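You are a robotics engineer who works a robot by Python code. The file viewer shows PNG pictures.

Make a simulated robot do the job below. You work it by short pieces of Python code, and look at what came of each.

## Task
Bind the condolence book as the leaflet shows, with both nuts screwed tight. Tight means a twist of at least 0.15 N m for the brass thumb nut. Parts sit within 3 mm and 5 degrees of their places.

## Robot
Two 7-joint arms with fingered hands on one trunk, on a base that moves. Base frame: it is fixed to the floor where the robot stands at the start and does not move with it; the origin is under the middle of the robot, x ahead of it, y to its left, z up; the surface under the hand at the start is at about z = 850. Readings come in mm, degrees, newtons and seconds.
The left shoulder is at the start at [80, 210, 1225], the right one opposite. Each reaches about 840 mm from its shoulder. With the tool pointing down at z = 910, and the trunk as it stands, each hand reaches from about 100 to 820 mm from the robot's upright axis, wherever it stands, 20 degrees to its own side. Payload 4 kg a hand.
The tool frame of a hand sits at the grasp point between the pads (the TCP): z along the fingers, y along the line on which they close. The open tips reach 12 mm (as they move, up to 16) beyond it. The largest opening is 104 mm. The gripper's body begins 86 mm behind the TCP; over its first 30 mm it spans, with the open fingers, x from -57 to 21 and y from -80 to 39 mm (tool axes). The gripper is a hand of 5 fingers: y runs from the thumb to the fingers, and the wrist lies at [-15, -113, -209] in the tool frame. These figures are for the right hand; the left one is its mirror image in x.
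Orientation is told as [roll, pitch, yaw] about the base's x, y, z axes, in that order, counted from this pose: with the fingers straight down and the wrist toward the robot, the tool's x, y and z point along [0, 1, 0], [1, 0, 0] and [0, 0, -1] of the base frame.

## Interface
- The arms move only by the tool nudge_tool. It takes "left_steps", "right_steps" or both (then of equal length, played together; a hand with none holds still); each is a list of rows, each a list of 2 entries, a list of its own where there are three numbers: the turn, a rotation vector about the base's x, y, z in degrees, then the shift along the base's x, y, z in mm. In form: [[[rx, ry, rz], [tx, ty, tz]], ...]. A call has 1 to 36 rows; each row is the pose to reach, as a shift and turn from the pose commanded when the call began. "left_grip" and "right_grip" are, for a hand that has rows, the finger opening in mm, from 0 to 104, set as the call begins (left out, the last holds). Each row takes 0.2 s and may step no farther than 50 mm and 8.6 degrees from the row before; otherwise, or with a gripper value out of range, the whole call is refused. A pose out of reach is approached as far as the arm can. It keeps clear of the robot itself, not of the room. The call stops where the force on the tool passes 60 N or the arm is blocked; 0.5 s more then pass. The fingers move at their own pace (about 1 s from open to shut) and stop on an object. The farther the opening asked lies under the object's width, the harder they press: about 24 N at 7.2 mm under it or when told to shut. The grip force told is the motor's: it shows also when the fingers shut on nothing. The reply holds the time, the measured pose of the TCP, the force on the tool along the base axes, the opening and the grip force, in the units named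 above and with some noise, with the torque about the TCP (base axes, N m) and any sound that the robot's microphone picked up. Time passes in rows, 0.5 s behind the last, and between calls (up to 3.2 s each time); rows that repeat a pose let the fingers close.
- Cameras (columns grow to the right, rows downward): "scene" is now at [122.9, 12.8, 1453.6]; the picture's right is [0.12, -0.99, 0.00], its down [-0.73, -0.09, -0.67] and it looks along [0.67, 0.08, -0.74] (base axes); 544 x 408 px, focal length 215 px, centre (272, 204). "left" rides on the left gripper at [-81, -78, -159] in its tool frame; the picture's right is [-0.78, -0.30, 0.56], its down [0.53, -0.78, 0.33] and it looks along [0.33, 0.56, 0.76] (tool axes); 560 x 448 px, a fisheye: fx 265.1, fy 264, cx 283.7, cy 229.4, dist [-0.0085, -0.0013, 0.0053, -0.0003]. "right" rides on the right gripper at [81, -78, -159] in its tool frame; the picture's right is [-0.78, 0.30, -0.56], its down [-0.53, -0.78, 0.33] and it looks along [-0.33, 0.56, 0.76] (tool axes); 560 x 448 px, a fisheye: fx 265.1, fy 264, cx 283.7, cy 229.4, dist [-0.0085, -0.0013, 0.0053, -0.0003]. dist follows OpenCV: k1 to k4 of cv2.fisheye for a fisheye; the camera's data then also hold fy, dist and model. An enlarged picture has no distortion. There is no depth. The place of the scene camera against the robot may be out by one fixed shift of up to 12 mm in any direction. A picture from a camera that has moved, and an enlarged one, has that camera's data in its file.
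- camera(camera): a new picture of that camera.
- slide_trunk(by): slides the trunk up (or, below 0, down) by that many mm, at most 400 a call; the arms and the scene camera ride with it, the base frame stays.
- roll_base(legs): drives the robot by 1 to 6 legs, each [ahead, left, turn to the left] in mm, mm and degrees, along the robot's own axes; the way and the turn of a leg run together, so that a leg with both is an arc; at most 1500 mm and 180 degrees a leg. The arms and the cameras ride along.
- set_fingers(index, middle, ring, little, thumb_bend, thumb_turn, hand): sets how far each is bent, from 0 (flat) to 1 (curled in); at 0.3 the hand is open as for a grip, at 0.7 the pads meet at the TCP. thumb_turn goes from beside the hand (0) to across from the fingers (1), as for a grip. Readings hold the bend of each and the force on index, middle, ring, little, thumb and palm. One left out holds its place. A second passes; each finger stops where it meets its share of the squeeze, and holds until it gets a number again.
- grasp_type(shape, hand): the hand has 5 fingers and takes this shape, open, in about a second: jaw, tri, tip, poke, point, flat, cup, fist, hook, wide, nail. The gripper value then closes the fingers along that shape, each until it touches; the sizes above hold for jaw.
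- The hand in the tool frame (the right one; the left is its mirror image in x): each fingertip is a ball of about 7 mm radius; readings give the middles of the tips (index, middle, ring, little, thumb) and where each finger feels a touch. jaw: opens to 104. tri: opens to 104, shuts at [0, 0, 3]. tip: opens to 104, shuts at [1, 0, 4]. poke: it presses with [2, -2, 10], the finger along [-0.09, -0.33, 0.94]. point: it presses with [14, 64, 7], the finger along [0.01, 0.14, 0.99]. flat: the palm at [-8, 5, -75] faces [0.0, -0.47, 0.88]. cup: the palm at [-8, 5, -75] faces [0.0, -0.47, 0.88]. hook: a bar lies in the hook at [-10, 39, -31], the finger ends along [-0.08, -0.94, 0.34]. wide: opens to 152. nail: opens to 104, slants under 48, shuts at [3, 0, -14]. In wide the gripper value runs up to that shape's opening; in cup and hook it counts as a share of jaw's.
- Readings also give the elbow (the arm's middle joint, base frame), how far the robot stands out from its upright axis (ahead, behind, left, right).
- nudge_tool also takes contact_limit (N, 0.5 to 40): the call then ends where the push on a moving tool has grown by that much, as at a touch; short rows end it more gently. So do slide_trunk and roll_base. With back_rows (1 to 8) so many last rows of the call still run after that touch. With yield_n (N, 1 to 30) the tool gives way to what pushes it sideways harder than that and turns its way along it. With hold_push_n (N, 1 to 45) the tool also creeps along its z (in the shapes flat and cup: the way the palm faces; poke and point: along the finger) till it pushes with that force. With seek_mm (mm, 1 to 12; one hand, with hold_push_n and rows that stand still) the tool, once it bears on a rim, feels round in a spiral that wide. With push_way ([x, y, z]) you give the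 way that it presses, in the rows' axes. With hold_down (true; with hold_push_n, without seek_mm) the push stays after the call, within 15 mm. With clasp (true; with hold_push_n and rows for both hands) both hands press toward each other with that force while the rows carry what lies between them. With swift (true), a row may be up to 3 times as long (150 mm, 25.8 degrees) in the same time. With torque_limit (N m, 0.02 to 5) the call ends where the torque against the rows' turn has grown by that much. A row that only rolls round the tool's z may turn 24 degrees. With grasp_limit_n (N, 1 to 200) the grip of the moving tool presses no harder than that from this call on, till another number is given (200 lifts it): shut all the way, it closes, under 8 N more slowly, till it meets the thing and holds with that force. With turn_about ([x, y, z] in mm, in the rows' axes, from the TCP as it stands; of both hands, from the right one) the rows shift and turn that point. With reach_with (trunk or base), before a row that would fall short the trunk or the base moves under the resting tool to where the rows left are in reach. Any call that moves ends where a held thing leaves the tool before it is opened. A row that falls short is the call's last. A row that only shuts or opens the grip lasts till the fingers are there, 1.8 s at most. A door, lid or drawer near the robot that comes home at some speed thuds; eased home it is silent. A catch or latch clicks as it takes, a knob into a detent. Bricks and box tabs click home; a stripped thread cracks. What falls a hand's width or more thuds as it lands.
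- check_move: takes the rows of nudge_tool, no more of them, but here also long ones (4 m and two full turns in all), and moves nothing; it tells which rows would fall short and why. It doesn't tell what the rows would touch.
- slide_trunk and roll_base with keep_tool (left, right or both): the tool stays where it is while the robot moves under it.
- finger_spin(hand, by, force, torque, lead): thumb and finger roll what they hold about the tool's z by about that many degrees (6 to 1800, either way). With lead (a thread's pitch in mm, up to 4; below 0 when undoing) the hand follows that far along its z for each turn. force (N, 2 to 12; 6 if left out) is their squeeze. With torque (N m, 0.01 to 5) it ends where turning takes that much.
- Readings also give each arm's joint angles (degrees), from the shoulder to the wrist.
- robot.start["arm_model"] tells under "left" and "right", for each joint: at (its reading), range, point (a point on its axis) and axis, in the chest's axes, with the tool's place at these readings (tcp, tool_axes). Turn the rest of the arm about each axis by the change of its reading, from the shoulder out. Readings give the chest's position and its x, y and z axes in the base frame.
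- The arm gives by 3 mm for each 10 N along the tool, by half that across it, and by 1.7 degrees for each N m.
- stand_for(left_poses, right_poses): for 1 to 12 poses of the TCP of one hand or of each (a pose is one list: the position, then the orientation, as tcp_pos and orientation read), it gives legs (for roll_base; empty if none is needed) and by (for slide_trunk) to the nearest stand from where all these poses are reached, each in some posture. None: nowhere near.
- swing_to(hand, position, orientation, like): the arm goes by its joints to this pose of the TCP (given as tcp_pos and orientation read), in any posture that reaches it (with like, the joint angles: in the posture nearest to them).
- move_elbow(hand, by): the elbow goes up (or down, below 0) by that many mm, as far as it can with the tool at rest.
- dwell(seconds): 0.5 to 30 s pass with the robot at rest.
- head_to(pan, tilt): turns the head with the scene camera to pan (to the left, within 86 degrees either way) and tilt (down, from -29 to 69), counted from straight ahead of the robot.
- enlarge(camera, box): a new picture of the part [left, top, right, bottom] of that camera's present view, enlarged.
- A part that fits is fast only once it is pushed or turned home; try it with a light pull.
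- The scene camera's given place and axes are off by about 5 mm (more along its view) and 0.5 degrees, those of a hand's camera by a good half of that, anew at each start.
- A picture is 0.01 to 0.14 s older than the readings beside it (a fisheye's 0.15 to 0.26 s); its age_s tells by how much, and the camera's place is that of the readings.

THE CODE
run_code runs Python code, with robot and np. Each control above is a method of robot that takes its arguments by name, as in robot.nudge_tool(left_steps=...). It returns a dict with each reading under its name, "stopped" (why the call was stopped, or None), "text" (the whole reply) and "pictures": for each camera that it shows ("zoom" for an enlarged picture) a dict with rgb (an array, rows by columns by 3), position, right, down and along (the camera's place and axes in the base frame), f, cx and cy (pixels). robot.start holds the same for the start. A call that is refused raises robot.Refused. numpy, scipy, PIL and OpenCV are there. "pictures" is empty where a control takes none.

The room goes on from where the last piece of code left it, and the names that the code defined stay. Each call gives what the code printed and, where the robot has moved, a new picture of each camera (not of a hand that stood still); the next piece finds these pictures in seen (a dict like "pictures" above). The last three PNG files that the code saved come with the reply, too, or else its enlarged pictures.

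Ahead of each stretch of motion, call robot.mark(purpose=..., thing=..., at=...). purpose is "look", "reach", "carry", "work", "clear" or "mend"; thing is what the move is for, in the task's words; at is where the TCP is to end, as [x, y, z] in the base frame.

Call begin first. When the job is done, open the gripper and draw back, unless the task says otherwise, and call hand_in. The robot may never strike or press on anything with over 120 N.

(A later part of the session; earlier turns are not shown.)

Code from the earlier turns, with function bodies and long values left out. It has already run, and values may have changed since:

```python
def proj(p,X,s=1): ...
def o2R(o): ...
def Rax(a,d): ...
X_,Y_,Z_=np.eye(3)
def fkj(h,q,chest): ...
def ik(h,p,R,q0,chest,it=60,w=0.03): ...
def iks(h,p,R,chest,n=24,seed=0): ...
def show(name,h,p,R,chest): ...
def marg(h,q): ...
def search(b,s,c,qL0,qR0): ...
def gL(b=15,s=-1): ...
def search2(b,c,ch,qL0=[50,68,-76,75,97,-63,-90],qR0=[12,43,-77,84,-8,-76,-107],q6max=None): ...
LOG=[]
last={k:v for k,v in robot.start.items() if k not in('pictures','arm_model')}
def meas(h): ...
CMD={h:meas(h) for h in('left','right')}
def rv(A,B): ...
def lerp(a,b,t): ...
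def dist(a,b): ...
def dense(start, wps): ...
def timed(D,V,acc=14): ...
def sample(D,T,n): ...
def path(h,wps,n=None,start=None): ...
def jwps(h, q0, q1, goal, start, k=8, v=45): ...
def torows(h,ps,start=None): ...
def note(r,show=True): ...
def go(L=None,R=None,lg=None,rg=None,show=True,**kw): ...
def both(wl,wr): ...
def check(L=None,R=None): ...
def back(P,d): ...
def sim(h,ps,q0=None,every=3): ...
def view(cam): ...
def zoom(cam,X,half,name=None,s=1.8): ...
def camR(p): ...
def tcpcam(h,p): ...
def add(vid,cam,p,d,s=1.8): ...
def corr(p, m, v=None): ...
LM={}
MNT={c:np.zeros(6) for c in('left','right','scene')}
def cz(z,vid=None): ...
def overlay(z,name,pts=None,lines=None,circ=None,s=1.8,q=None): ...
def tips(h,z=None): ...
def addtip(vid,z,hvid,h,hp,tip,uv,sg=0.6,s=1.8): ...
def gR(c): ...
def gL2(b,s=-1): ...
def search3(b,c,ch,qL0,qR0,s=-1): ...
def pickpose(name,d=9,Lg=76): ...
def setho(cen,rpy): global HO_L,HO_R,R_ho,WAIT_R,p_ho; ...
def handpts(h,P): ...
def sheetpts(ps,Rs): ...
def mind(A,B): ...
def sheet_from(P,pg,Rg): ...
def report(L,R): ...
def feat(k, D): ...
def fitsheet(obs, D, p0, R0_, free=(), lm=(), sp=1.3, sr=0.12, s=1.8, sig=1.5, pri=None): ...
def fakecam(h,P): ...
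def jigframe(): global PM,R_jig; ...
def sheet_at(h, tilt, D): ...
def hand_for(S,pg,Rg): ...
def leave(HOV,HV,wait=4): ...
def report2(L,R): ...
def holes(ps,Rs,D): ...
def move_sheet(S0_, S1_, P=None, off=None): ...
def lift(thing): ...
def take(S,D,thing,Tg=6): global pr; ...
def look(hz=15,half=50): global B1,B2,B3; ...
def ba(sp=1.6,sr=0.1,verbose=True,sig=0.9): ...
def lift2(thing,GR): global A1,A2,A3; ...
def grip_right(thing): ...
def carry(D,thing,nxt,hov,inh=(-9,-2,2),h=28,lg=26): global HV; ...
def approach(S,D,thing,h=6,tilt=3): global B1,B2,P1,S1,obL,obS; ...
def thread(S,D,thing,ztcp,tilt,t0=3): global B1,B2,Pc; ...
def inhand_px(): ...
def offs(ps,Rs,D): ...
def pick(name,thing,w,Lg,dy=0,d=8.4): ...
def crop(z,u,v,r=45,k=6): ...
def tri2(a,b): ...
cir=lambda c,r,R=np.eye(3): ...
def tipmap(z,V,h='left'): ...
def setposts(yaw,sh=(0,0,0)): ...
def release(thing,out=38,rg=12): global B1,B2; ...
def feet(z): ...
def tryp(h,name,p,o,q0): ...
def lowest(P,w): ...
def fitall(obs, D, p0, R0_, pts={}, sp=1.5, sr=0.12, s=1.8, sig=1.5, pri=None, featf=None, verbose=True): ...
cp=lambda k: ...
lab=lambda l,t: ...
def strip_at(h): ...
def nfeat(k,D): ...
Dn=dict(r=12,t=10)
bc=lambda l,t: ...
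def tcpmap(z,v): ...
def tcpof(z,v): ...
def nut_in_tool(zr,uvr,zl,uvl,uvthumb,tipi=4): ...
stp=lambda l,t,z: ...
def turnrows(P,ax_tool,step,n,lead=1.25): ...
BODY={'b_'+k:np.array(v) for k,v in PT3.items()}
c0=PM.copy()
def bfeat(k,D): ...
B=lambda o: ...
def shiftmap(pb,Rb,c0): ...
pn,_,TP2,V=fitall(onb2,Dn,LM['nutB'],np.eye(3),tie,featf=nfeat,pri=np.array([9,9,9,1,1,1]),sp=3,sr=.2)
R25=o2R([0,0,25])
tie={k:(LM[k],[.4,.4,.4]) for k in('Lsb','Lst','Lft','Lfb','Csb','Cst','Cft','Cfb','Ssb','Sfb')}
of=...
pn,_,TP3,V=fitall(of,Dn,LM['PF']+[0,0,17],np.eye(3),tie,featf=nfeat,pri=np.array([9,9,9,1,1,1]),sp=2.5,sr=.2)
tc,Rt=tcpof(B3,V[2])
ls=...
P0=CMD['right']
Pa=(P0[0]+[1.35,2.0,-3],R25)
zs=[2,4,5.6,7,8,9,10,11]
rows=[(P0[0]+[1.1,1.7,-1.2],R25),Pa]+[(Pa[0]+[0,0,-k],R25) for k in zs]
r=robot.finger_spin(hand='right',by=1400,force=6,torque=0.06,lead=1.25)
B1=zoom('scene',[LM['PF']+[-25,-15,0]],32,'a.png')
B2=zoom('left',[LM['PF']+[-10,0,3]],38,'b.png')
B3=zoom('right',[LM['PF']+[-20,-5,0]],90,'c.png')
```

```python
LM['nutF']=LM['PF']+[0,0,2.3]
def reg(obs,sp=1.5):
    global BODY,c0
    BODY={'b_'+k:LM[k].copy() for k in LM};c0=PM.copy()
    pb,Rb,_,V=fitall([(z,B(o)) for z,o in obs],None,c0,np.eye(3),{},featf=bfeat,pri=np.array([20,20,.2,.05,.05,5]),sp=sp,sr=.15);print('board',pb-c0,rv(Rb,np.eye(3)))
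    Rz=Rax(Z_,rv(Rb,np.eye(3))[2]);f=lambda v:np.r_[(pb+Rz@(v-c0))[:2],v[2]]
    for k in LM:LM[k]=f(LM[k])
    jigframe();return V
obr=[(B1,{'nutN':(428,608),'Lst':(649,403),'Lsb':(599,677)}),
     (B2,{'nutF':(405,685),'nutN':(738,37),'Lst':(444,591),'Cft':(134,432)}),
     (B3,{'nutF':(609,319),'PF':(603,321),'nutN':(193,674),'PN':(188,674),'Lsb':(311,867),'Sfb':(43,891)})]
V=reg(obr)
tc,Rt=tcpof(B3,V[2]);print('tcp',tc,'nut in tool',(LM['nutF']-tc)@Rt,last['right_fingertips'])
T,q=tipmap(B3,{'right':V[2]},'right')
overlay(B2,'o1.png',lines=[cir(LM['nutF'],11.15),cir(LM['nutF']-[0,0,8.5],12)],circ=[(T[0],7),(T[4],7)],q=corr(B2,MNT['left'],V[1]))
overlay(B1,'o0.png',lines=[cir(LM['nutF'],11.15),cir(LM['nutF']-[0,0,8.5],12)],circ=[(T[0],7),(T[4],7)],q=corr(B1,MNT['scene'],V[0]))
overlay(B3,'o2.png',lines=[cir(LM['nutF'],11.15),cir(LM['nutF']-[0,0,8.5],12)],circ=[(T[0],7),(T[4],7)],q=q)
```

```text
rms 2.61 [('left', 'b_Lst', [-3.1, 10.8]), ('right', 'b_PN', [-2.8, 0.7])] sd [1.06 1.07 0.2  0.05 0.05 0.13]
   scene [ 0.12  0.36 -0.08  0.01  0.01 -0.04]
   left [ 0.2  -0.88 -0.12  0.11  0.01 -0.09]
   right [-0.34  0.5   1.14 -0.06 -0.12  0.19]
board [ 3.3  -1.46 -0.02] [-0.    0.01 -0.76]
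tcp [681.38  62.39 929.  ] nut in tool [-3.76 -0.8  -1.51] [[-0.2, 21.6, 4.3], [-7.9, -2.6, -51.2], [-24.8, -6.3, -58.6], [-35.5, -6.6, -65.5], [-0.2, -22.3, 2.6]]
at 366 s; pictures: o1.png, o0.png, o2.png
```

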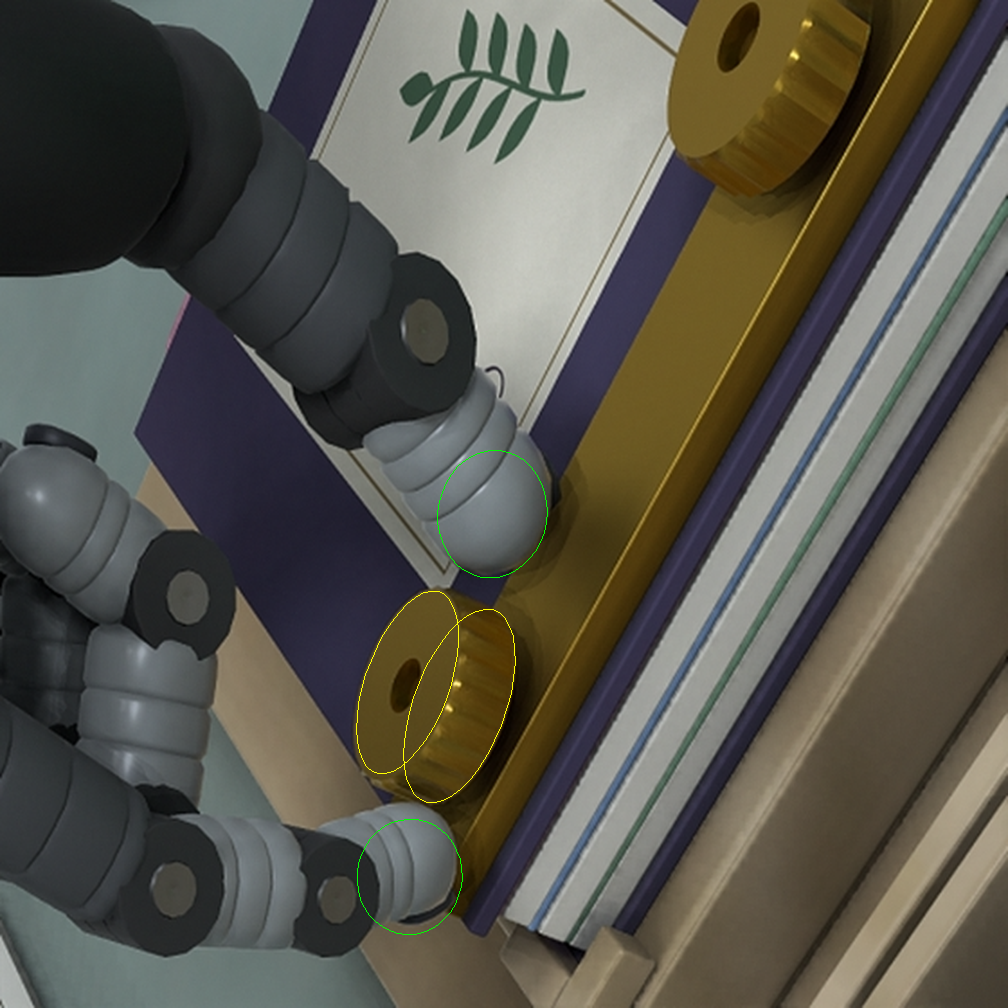

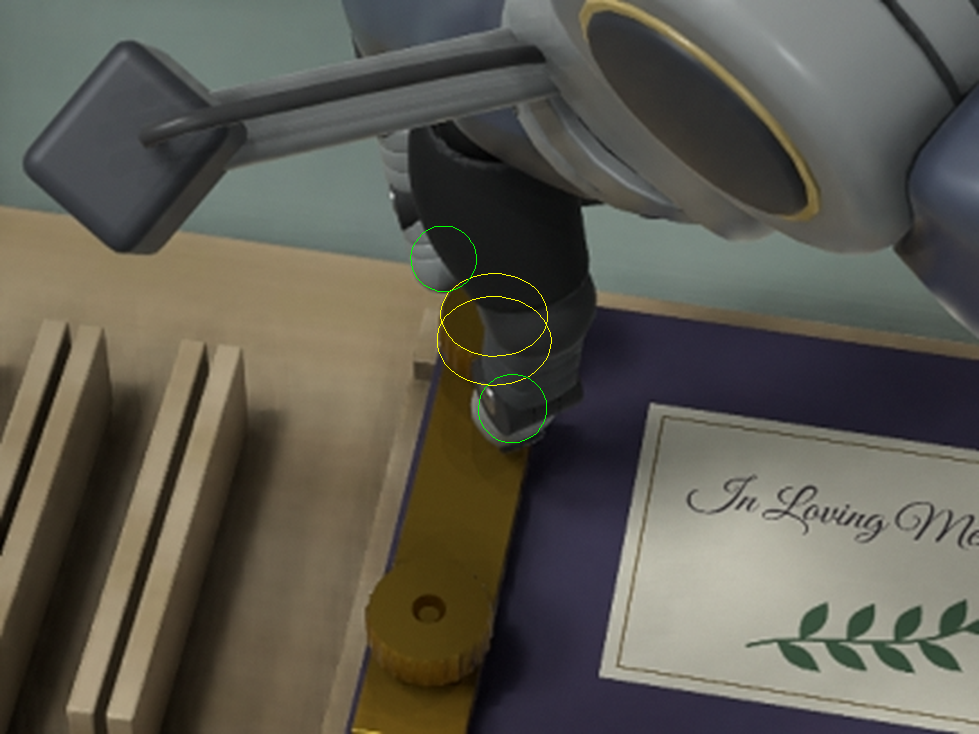

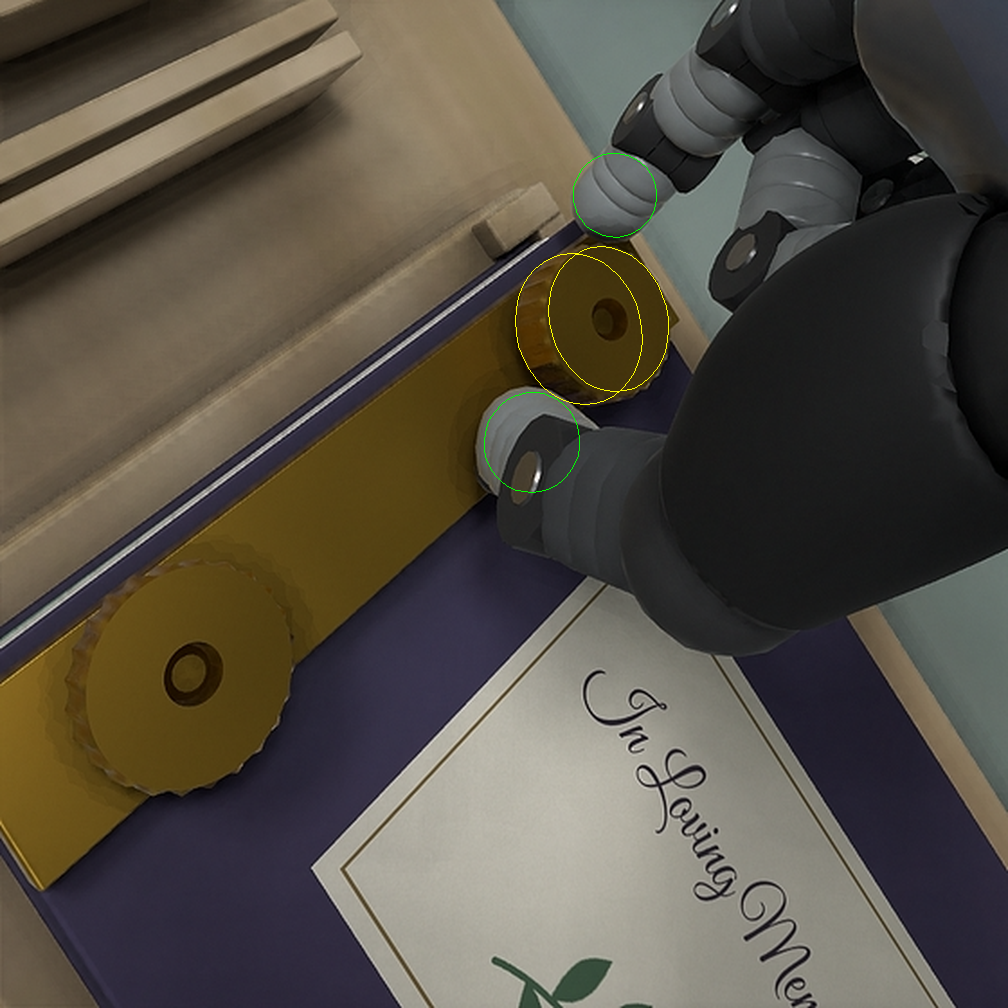

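```python
CMD['right']=(np.array([683.0,63.3,928.0]),R25);P0=CMD['right']
Pg=(P0[0]+R25@[-4.0,0,-.4],R25)
robot.mark(purpose='work',thing='brass thumb nut',at=[float(x) for x in Pg[0]])
r=go(None,[Pg],grasp_limit_n=18,show=False);print(r['right_contact_force'],r['right_finger forces'],meas('right')[0])
r=robot.finger_spin(hand='right',by=120,force=10,torque=0.22,lead=1.25);note(r,False)
print('\n'.join(l for l in r['text'].split('\n') if not l.startswith('left')))
B1=zoom('scene',[LM['PF']+[-25,-15,0]],32,'a.png');B2=zoom('left',[LM['PF']+[-10,0,3]],38,'b.png');B3=zoom('right',[LM['PF']+[-20,-5,0]],90,'c.png')
```

```text
[0.3, -1.2, -0.4] [0.0, 0.0, 0.0, 0.0, 0.0, 0.0] [684.   59.5 930.3]
time: 405.6
right_tcp_pos: [676.5, 68.3, 928.7]
right_orientation: [1.5, 0.3, 22.9]
right_contact_force: [-1.2, -0.3, 3.2]
right_mean force: [-0.05, 0.03, 1.79]
right_torque: [-0.02, 0.06, 0.0]
right_width: 33.5
right_grip_force: 0.1
right_shape: tip
right_bend: [0.57, 0.93, 0.95, 0.96, 0.58, 1.0]
right_finger forces: [0.0, 0.0, 0.0, 0.1, 2.7, 0.0]
right_fingertips: [[0.4, 22.2, 4.7], [-9.5, -4.3, -46.6], [-24.8, -7.3, -55.1], [-35.8, -8.7, -62.4], [0.7, -24.1, 3.0]]
right_touch: [-, -, -, -, [3.6, -28.0, 11.4]]
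right_joint angles: [1.8, 53.0, -55.1, 76.6, 25.1, -75.5, 32.2]
right_elbow: [427.9, -233.2, 1035.4]
trunk travel left (down, up): [-599.0, 241.0]
robot x, y, heading: [116.7, -2.3, -0.1]
stands out: [676.0, 270.0, 466.0, 303.0]
chest position: [118.6, 2.1, 1223.7]
chest axes: [[1.0, 0.0, -0.003], [0.0, 1.0, -0.001], [0.003, 0.001, 1.0]]
head pan, tilt: [6.9, 47.5]
fingers rolled: 93.0
strokes: 3
stopped: the twist at the wrist rose to the torque asked for
at 406 s; pictures: scene, right, a.png, b.png, c.png
```

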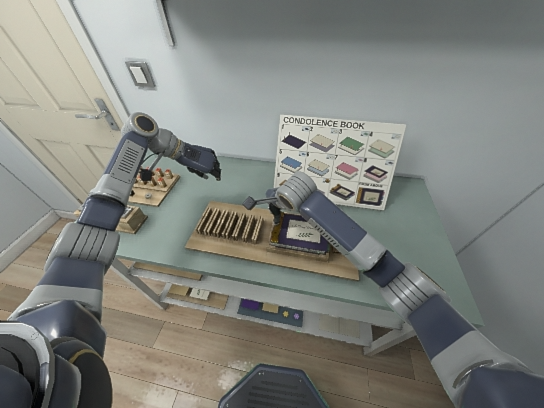

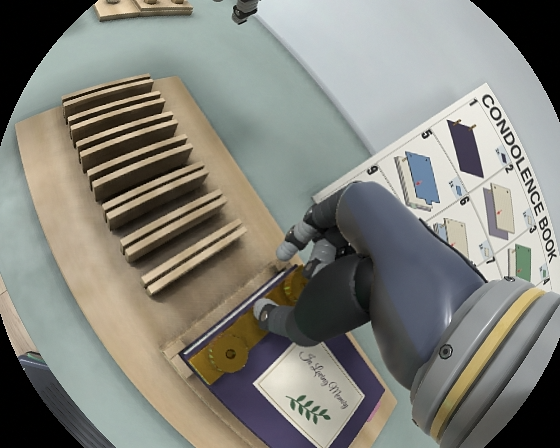

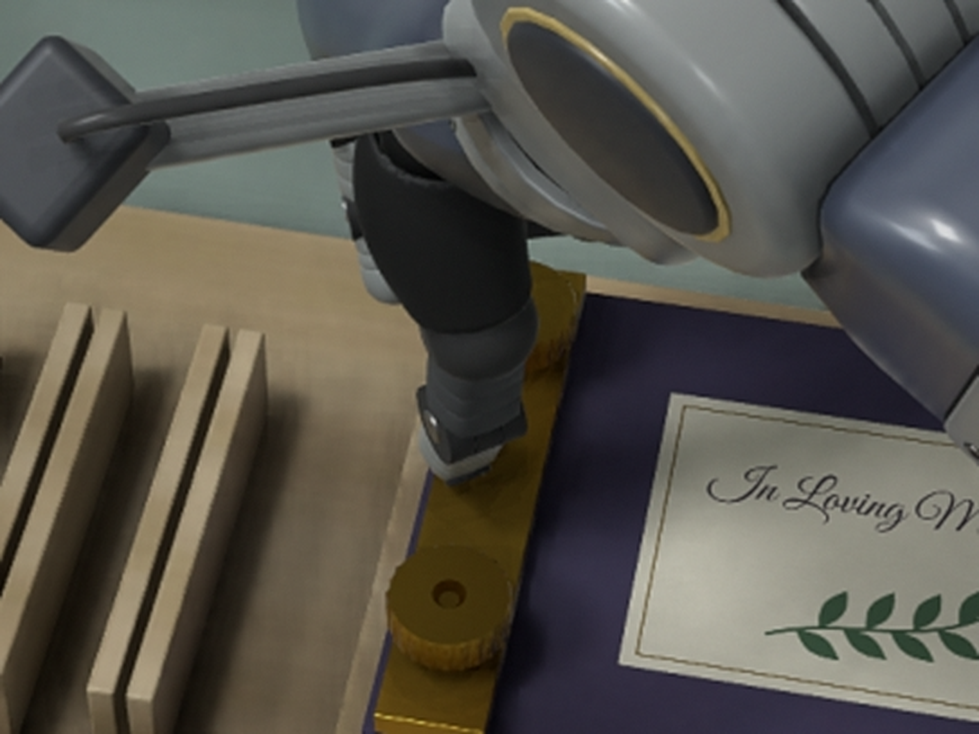

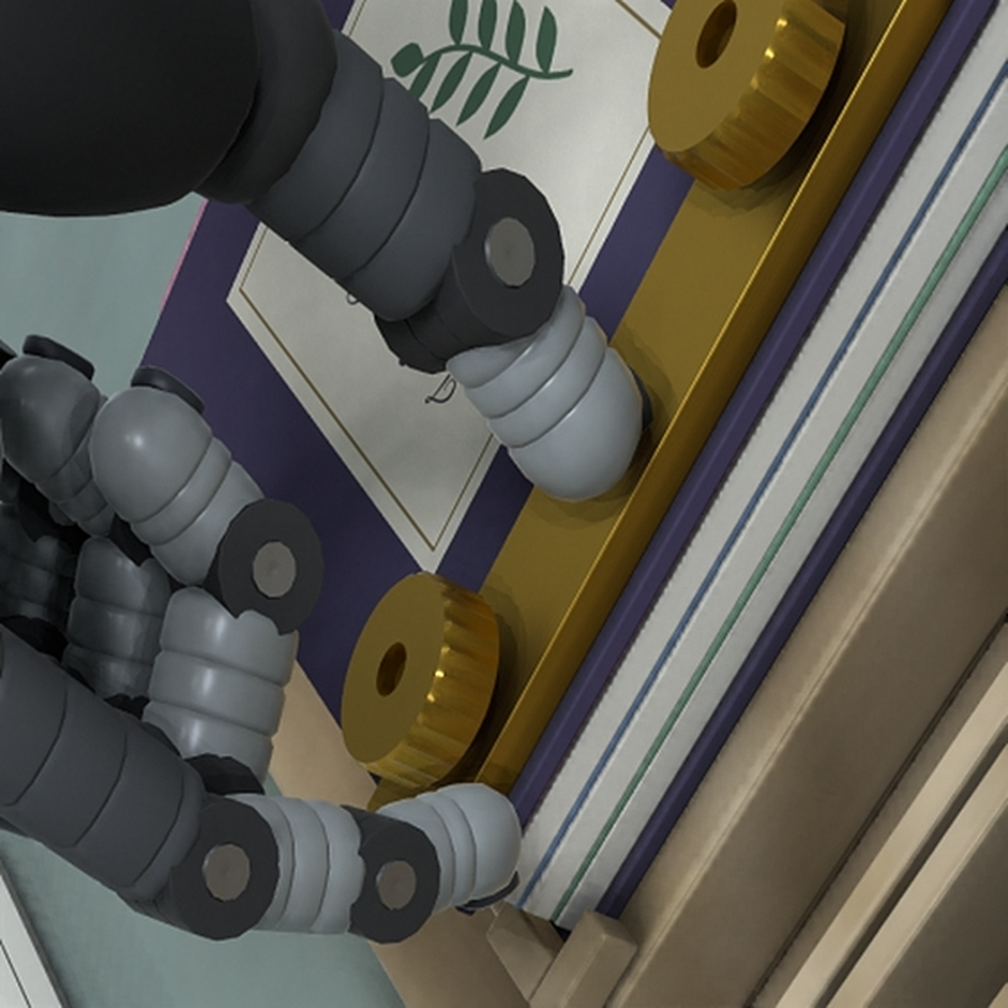

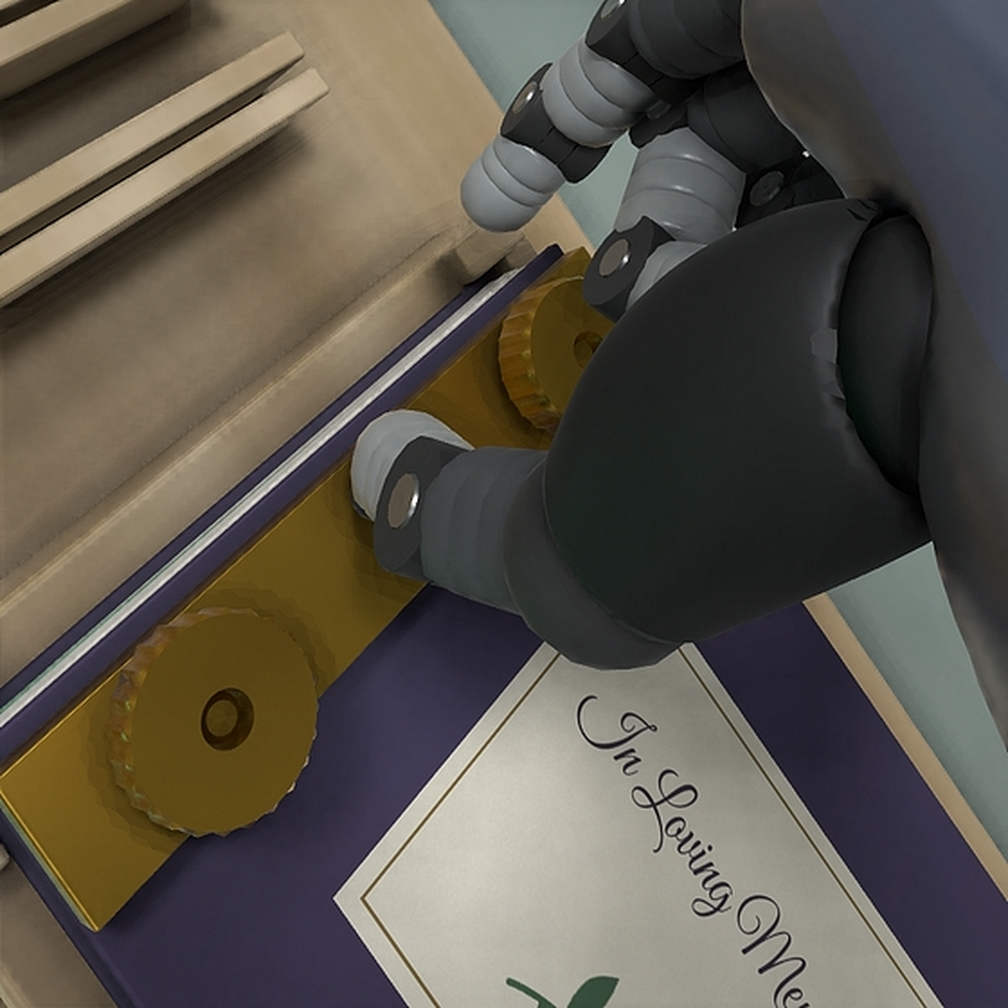

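```python
import inspect
from PIL import Image
ims=[]
for c in ['scene','left','right']:
    p=robot.camera(camera=c)['pictures'][c]
    Image.fromarray(p['rgb']).resize((p['rgb'].shape[1]*2,p['rgb'].shape[0]*2),Image.LANCZOS).save(f'full_{c}.png')
print({k:last[k] for k in last if k.startswith('right') or k.startswith('left')})
```

```text
{'left_tcp_pos': [758.7, 286.6, 998.1], 'left_orientation': [25.1, 0.0, -94.6], 'left_contact_force': [-0.2, -0.1, 0.0], 'left_torque': [-0.01, -0.02, 0.02], 'left_width': 27.6, 'left_grip_force': 0.1, 'left_shape': 'tip', 'left_bend': [0.59, 0.93, 0.95, 0.96, 0.59, 1.0], 'left_finger forces': [0.0, 0.0, 0.1, 0.0, 0.0, 0.1], 'left_fingertips': [[-0.4, 20.3, 4.0], [8.6, -3.9, -47.5], [24.9, -7.4, -55.5], [35.3, -7.7, -62.1], [0.1, -21.4, 3.6]], 'left_joint angles': [38.4, 69.7, -45.9, 48.1, 84.7, -87.4, -103.5], 'left_elbow': [402.1, 393.6, 1106.0], 'right_tcp_pos': [676.5, 68.3, 928.7], 'right_orientation': [1.5, 0.3, 22.9], 'right_contact_force': [-1.2, -0.3, 3.2], 'right_torque': [-0.02, 0.06, 0.0], 'right_width': 33.5, 'right_grip_force': 0.1, 'right_shape': 'tip', 'right_bend': [0.57, 0.93, 0.95, 0.96, 0.58, 1.0], 'right_finger forces': [0.0, 0.0, 0.0, 0.1, 2.7, 0.0], 'right_fingertips': [[0.4, 22.2, 4.7], [-9.5, -4.3, -46.6], [-24.8, -7.3, -55.1], [-35.8, -8.7, -62.4], [0.7, -24.1, 3.0]], 'right_joint angles': [1.8, 53.0, -55.1, 76.6, 25.1, -75.5, 32.2], 'right_elbow': [427.9, -233.2, 1035.4], "left joints allow a turn about the tool's z of": [80.0, -280.0], "right joints allow a turn about the tool's z of": [100.0, -100.0], 'left_touch': [[-0.8, 1.9, 4.4], None, None, None, [-1.2, -0.9, 2.9]], 'left_mean force': [0.07, -0.03, -0.13], 'right_mean force': [-0.05, 0.03, 1.79], 'right_touch': [None, None, None, None, [3.6, -28.0, 11.4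]]}
at 406 s; pictures: full_scene.png, full_left.png, full_right.png
```

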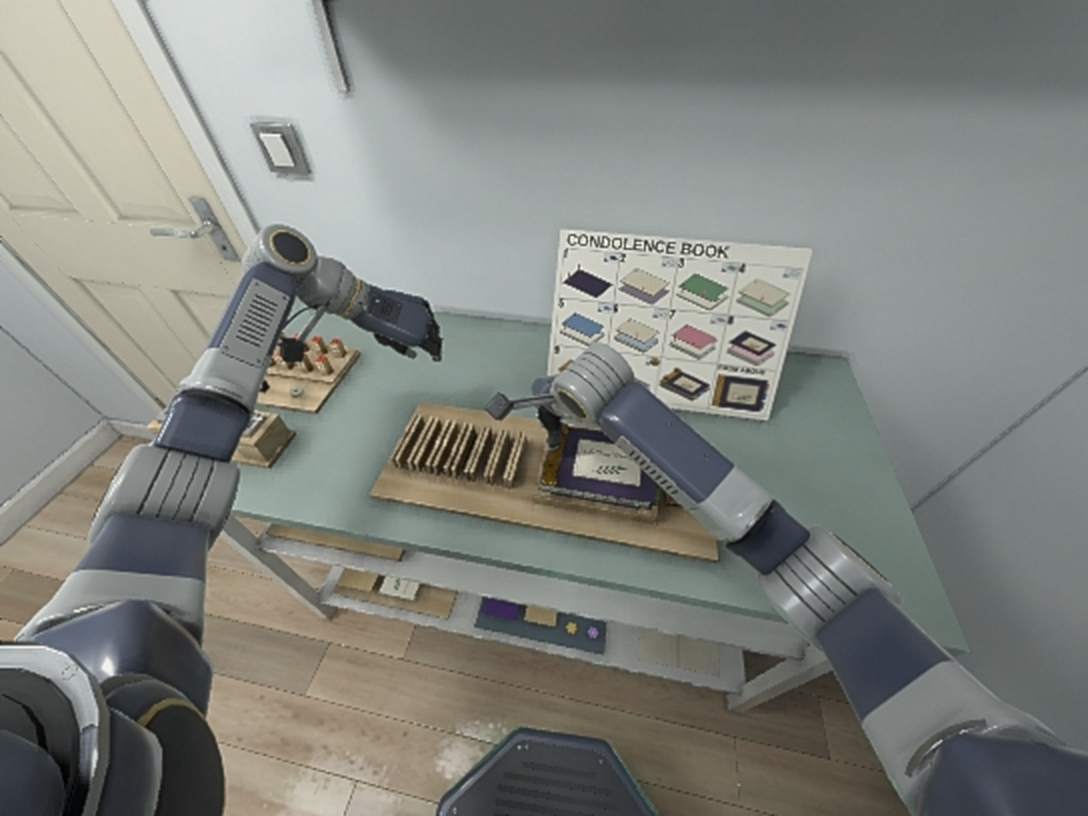

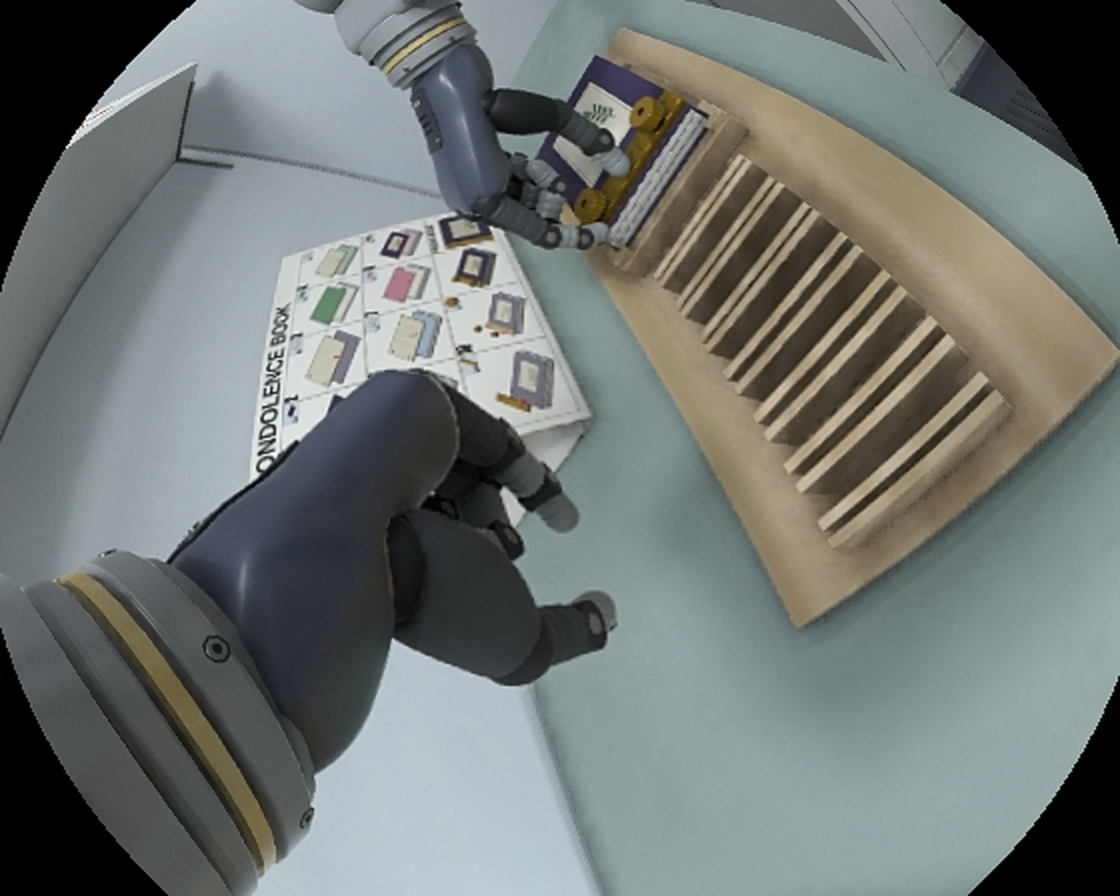

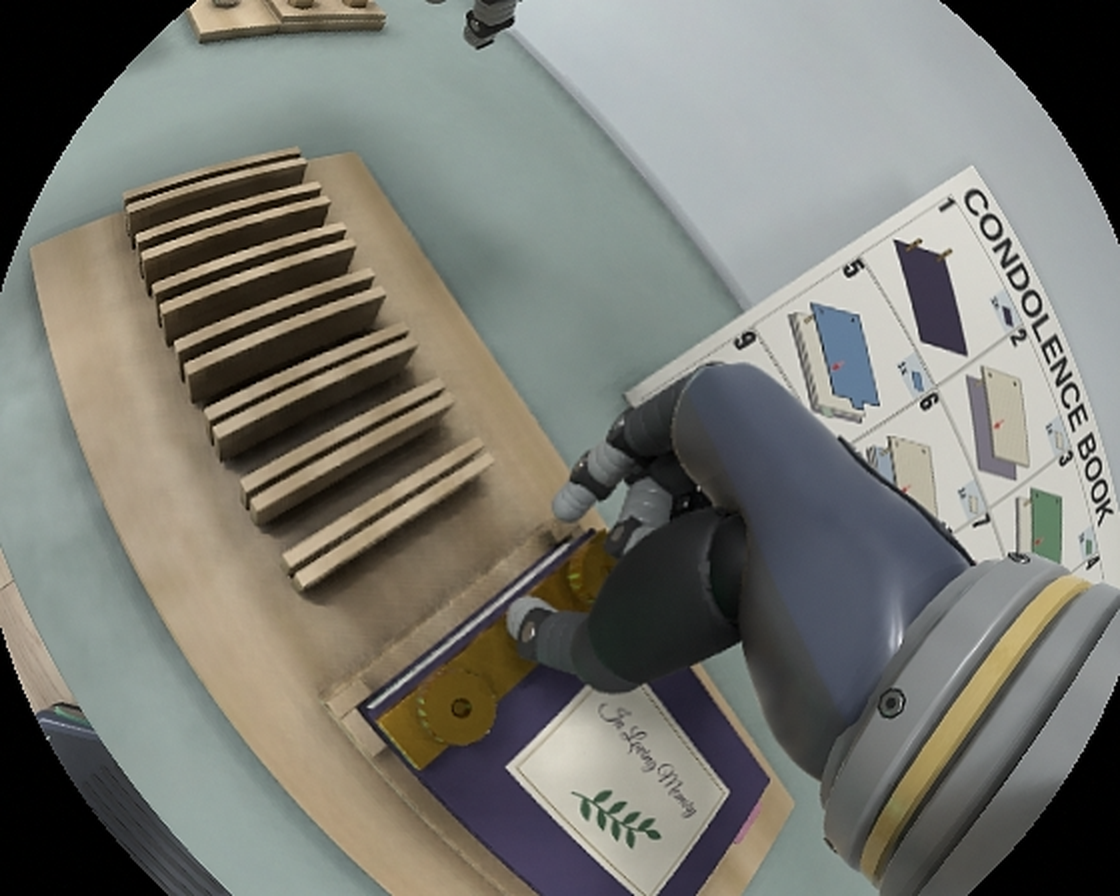

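```python
LM0={k:v.copy() for k,v in LM.items()}
V=reg([(B1,{'nutN':(449,593),'Lst':(670,393),'Lsb':(618,664)}),(B2,{'nutF':(392,669),'nutN':(716,33),'Lst':(432,577),'Lft':(226,298)}),(B3,{'nutN':(227,719),'PN':(221,719),'Lsb':(332,898),'Sfb':(97,932),'Cst':(556,243)})])
tc,Rt=tcpof(B3,V[2]);print('tcp',tc,'nutF',LM['nutF'],'nutN',LM['nutN'],'in tool',(LM['nutF']-tc)@Rt, 'meas',meas('right')[0])
for r in LOG:
    for h in ('left','right'):
        if r.get(h+'_shape') not in ('tip',None):
            pass
import collections
S=collections.OrderedDict()
for r in LOG:
    for h in ('left','right'):
        if h+'_shape' in r: S.setdefault((h,r[h+'_shape']),[]).append((r.get(h+'_width'),r.get(h+'_fingertips')))
for k,v in S.items():
    print(k,len(v));
    if k[1] in('tri','jaw'):
        for w in sorted(v,key=lambda a:a[0])[::max(1,len(v)//5)]:print('   ',w)
```

```text
rms 1.89 [('left', 'b_nutF', [-0.7, -2.8]), ('left', 'b_Lft', [3.5, 1.2]), ('right', 'b_Lsb', [3.2, -1.0]), ('right', 'b_Sfb', [-0.2, -3.0])] sd [1.11 1.15 0.2  0.05 0.05 0.14]
   scene [ 0.08  0.6   0.11  0.02 -0.01 -0.05]
   left [-0.82 -1.65  0.91  0.37 -0.08  0.07]
   right [ 0.7   0.93  0.39 -0.01 -0.4  -0.02]
board [ 4.32 -6.75 -0.02] [-0.03  0.04 -0.92]
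tcp [675.33  69.52 927.98] nutF [686.53  51.29 930.49] nutN [611.78  57.5  930.44] in tool [-21.09   3.19  -3.04] meas [676.5  68.3 928.7]
('left', 'jaw') 3
    (12.2, [[-5.8, 12.5, 4.4], [10.2, 13.0, 4.3], [26.6, 14.6, 0.0], [43.1, 16.1, -12.3], [-0.1, -14.3, 2.6]])
    (12.6, [[-5.8, 12.5, 4.4], [11.1, 14.2, 3.6], [26.6, 14.6, 0.0], [43.1, 16.1, -12.3], [0.0, -15.0, 2.8]])
    (12.7, [[-5.8, 12.5, 4.4], [11.1, 14.2, 3.6], [26.6, 14.6, 0.0], [43.1, 16.1, -12.3], [0.0, -15.0, 2.8]])
('right', 'jaw') 89
    (0.0, [[6.2, 4.1, 5.4], [-10.6, 5.3, 3.5], [-27.4, 4.2, 1.3], [-43.0, 3.5, -12.6], [1.1, -9.3, 3.5]])
    (0.1, [[7.5, 5.7, 2.8], [-10.7, 3.0, 3.9], [-26.2, 1.0, -2.7], [-42.2, 1.1, -12.0], [-0.5, -5.7, 3.4]])
    (0.3, [[3.2, 6.5, 3.4], [-10.8, 4.8, 3.7], [-27.0, 3.4, -1.7], [-42.9, 4.5, -12.8], [1.1, -4.8, 1.7]])
    (7.9, [[5.8, 9.4, 2.9], [-11.4, 8.9, 2.3], [-27.0, 8.8, -0.2], [-42.7, 8.9, -11.5], [2.1, -3.6, -1.2]])
    (13.4, [[6.0, 14.4, 3.9], [-11.8, 13.0, 4.4], [-28.2, 13.7, 1.2], [-42.1, 15.2, -12.3], [0.5, -14.4, 3.5]])
    (40.7, [[5.8, 26.8, 4.0], [-11.2, 27.0, 2.5], [-27.1, 27.7, 0.2], [-42.2, 29.8, -11.8], [-0.5, -28.4, 3.2]])
('left', 'tip') 114
('right', 'wide') 7
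('right', 'tip') 21
at 406 s; pictures: none, as the robot has not moved
```

```python
p,R=meas('right');CMD['right']=(p+[1.5,1,-2],o2R([1.2,0.4,22.9]))
d=LM['nutF']-tc;d[2]=0
P0=CMD['right'][0]
tgt=P0+d+[0,0,20]
robot.mark(purpose='mend',thing='far thumb nut',at=[float(round(x)) for x in tgt])
ps=path('right',[(P0+[0,0,16],CMD['right'][1],10,8),(tgt,R25,12)])
print(len(ps))
go(R=ps)
r=note(robot.grasp_type(shape='tri',hand='right'));print(last['right_fingertips'],last['right_width'],last['right_bend'])
```

```text
4
left [758.9 286.7 997.9] err [-1.77  2.8   0.32] [-0.1   0.01 -0.2 ] F [-0.1, 0.6, -0.2] M [0.01, 0.01, 0.01] w 27.6 0.1 ff [0.0, 0.0, 0.0, 0.1, 0.0, 0.1] q [  38.   70.  -46.   48.   85.  -87. -104.]
right [687.1  50.8 947.2] err [-2.1  -0.27  0.5 ] [ 0.4  -0.15 -0.3 ] F [0.2, -0.4, -0.3] M [0.01, 0.01, 0.0] w 34.2 0.1 ff [0.1, 0.1, 0.1, 0.0, 0.0, 0.0] q [  4.  55. -54.  78.  28. -77.  27.]
t 406.9 [119.0, 2.2, 1223.7] {"right joints allow a turn about the tool's z of": [110.0, -100.0]}
left [758.9 286.6 997.9] err [-1.77  2.7   0.32] [-0.1   0.01 -0.2 ] F [0.4, 0.5, 0.9] M [0.03, -0.01, 0.01] w 27.6 0.1 ff [0.1, 0.1, 0.0, 0.0, 0.0, 0.0] q [  38.   70.  -46.   48.   85.  -87. -104.]
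right [686.9  50.8 947. ] err [-2.3  -0.27  0.3 ] [ 0.4  -0.15 -0.3 ] F [-0.1, -0.4, 0.5] M [0.01, 0.0, 0.03] w 100.7 0.1 ff [0.1, 0.0, 0.0, 0.1, 0.1, 0.0] q [  4.  54. -54.  78.  27. -77.  28.]
t 407.9 [119.0, 2.1, 1223.7] {}
[[7.2, 58.3, 2.7], [-8.3, 54.6, 4.5], [-24.8, -7.3, -55.1], [-35.8, -8.7, -62.4], [-0.1, -58.5, 1.7]] 100.7 [0.3, 0.33, 0.95, 0.96, 0.31, 0.98]
at 408 s; pictures: scene, right
```

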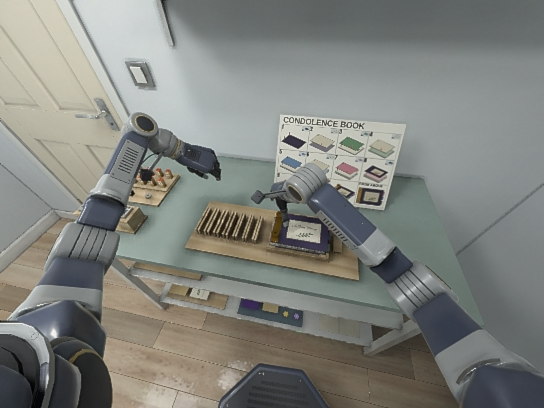

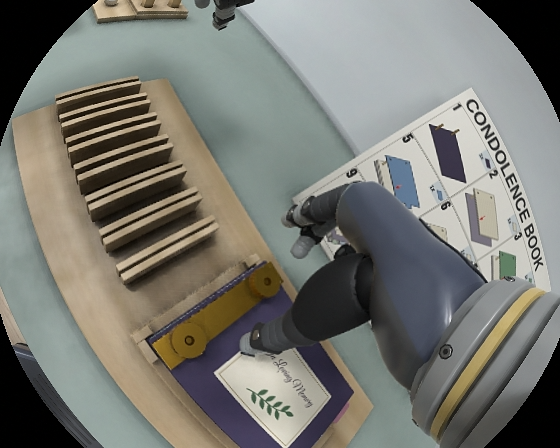

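```python
B1=zoom('scene',[LM['nutN'],LM['nutF'],LM['Lft'],LM['Lfb']],45,'b1.png')
B2=zoom('left',[LM['nutN'],LM['nutF']],50,'b2.png')
B3=zoom('right',[LM['nutN'],LM['nutF'],LM['Lst']],75,'b3.png')
for z in(B1,B2,B3):
    print(z['cam'],z['rgb'].shape,{k:np.round(proj(cz(z),[LM[k]],1.8)[0]).tolist() for k in ['nutN','nutF','PN','PF','Lsb','Lst','Lft','Lfb','Ssb','Sfb','Cst']})
```

```text
scene (408, 544, 3) {'nutN': [273.0, 457.0], 'nutF': [323.0, 250.0], 'PN': [273.0, 462.0], 'PF': [323.0, 255.0], 'Lsb': [394.0, 506.0], 'Lst': [433.0, 315.0], 'Lft': [771.0, 368.0], 'Lfb': [755.0, 569.0], 'Ssb': [219.0, 543.0], 'Sfb': [296.0, 554.0], 'Cst': [294.0, 230.0]}
left (560, 560, 3) {'nutN': [571.0, 380.0], 'nutF': [351.0, 808.0], 'PN': [581.0, 387.0], 'PF': [360.0, 812.0], 'Lsb': [564.0, 392.0], 'Lst': [377.0, 750.0], 'Lft': [244.0, 563.0], 'Lfb': [388.0, 233.0], 'Ssb': [734.0, 295.0], 'Sfb': [675.0, 259.0], 'Cst': [393.0, 970.0]}
right (560, 560, 3) {'nutN': [262.0, 631.0], 'nutF': [744.0, 251.0], 'PN': [256.0, 631.0], 'PF': [736.0, 254.0], 'Lsb': [401.0, 845.0], 'Lst': [788.0, 477.0], 'Lft': [1136.0, 1032.0], 'Lfb': [842.0, 1549.0], 'Ssb': [-15.0, 690.0], 'Sfb': [102.0, 859.0], 'Cst': [733.0, 134.0]}
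at 408 s; pictures: b1.png, b2.png, b3.png
```

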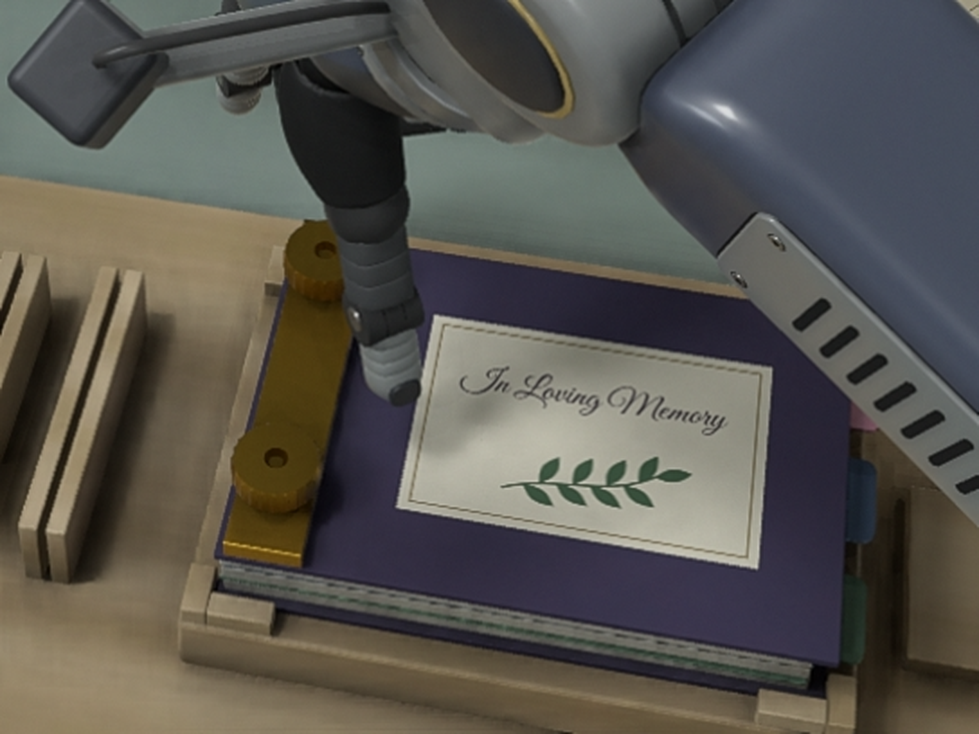

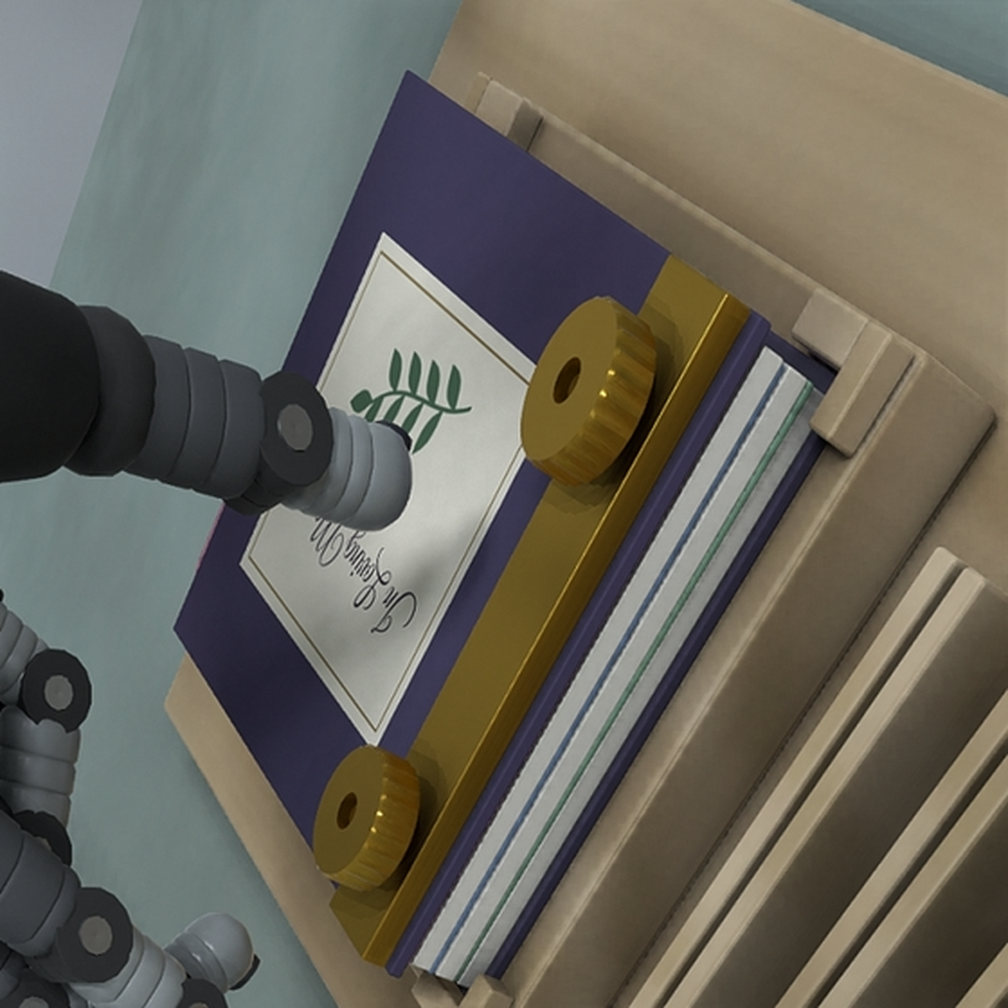

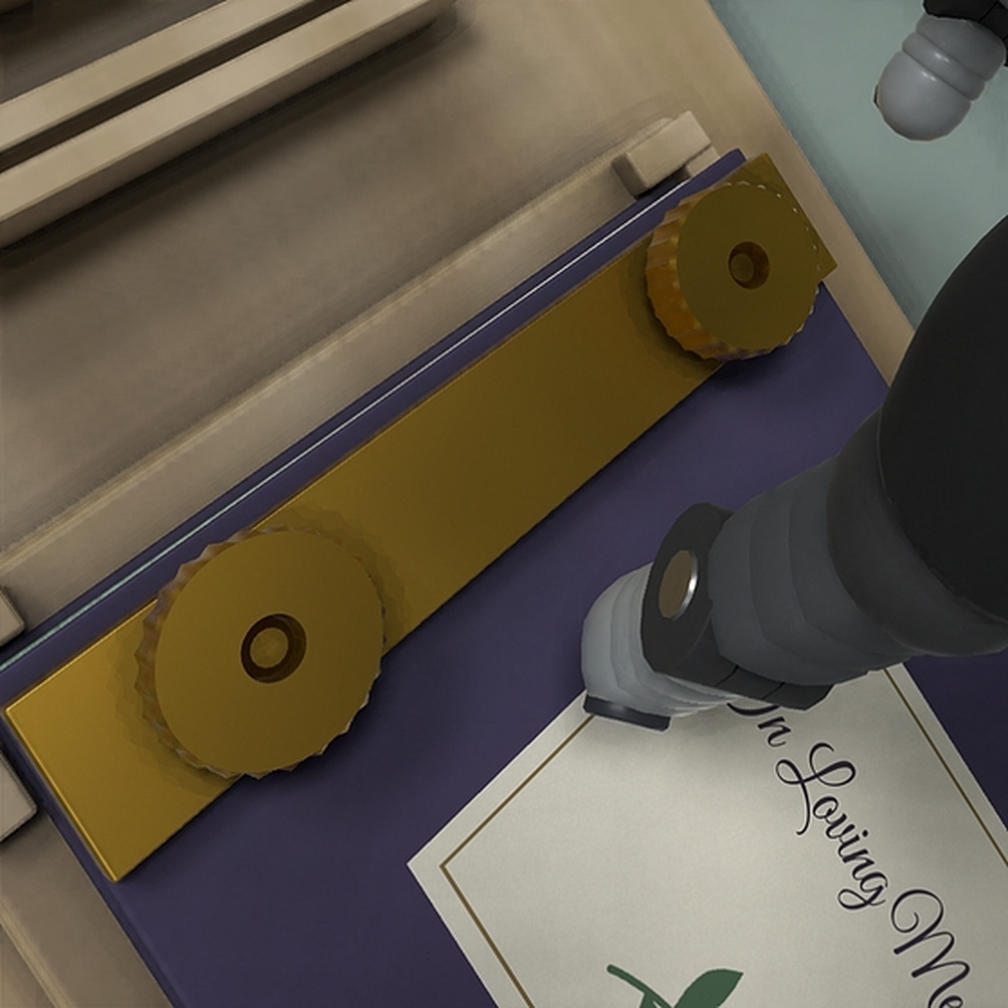

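```python
V=reg([(B1,{'nutN':(275,458),'nutF':(326,250),'Lsb':(397,507),'Lst':(434,315),'Lft':(773,367),'Lfb':(758,568)}),(B2,{'nutF':(347,811),'nutN':(567,381),'Lft':(240,564),'Lfb':(383,232)}),(B3,{'nutN':(273,648),'PN':(267,648),'nutF':(749,265),'PF':(742,268),'Lsb':(407,864),'Sfb':(117,881),'Ssb':(4,710),'Cst':(738,148)})])
tc,Rt=tcpof(B3,V[2]);print('tcp',tc,'nutF',LM['nutF'],'nutN',LM['nutN'],'in tool',(LM['nutF']-tc)@Rt, 'meas',meas('right')[0])
# check fingertip model against the picture
T,q=tipmap(B3,{'right':V[2]},'right');print(np.round(proj(q,T,1.8)))
q2=corr(B2,MNT['left'],V[1]);print(np.round(proj(q2,T,1.8)))
q1=corr(B1,MNT['scene'],V[0]);print(np.round(proj(q1,T,1.8)))
```

```text
rms 1.55 [('right', 'b_Lsb', [4.6, -2.8]), ('right', 'b_Sfb', [-1.3, -3.0]), ('right', 'b_Ssb', [-5.4, -0.1])] sd [1.03 1.2  0.2  0.05 0.05 0.11]
   scene [ 0.3   0.05  0.06  0.03 -0.01 -0.04]
   left [-0.47 -1.58 -0.63  0.07 -0.05  0.06]
   right [ 0.16  1.52  0.77  0.11 -0.13 -0.03]
board [ 0.44 -0.62 -0.  ] [-0.02  0.02  0.1 ]
tcp [686.19  51.24 946.89] nutF [686.98  50.74 930.49] nutN [612.21  56.82 930.44] in tool [-0.83  0.4  16.41] meas [686.9  50.8 947. ]
[[ 879. -108.]
 [ 941.  -32.]
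 [1255.  321.]
 [1381.  371.]
 [ 635.  716.]]
[[ 229. 1097.]
 [ 206. 1075.]
 [ -29.  624.]
 [ -84.  607.]
 [ 373.  432.]]
[[239.  88.]
 [291.  89.]
 [424.  83.]
 [465.  58.]
 [394. 375.]]
at 408 s; pictures: none, as the robot has not moved
```

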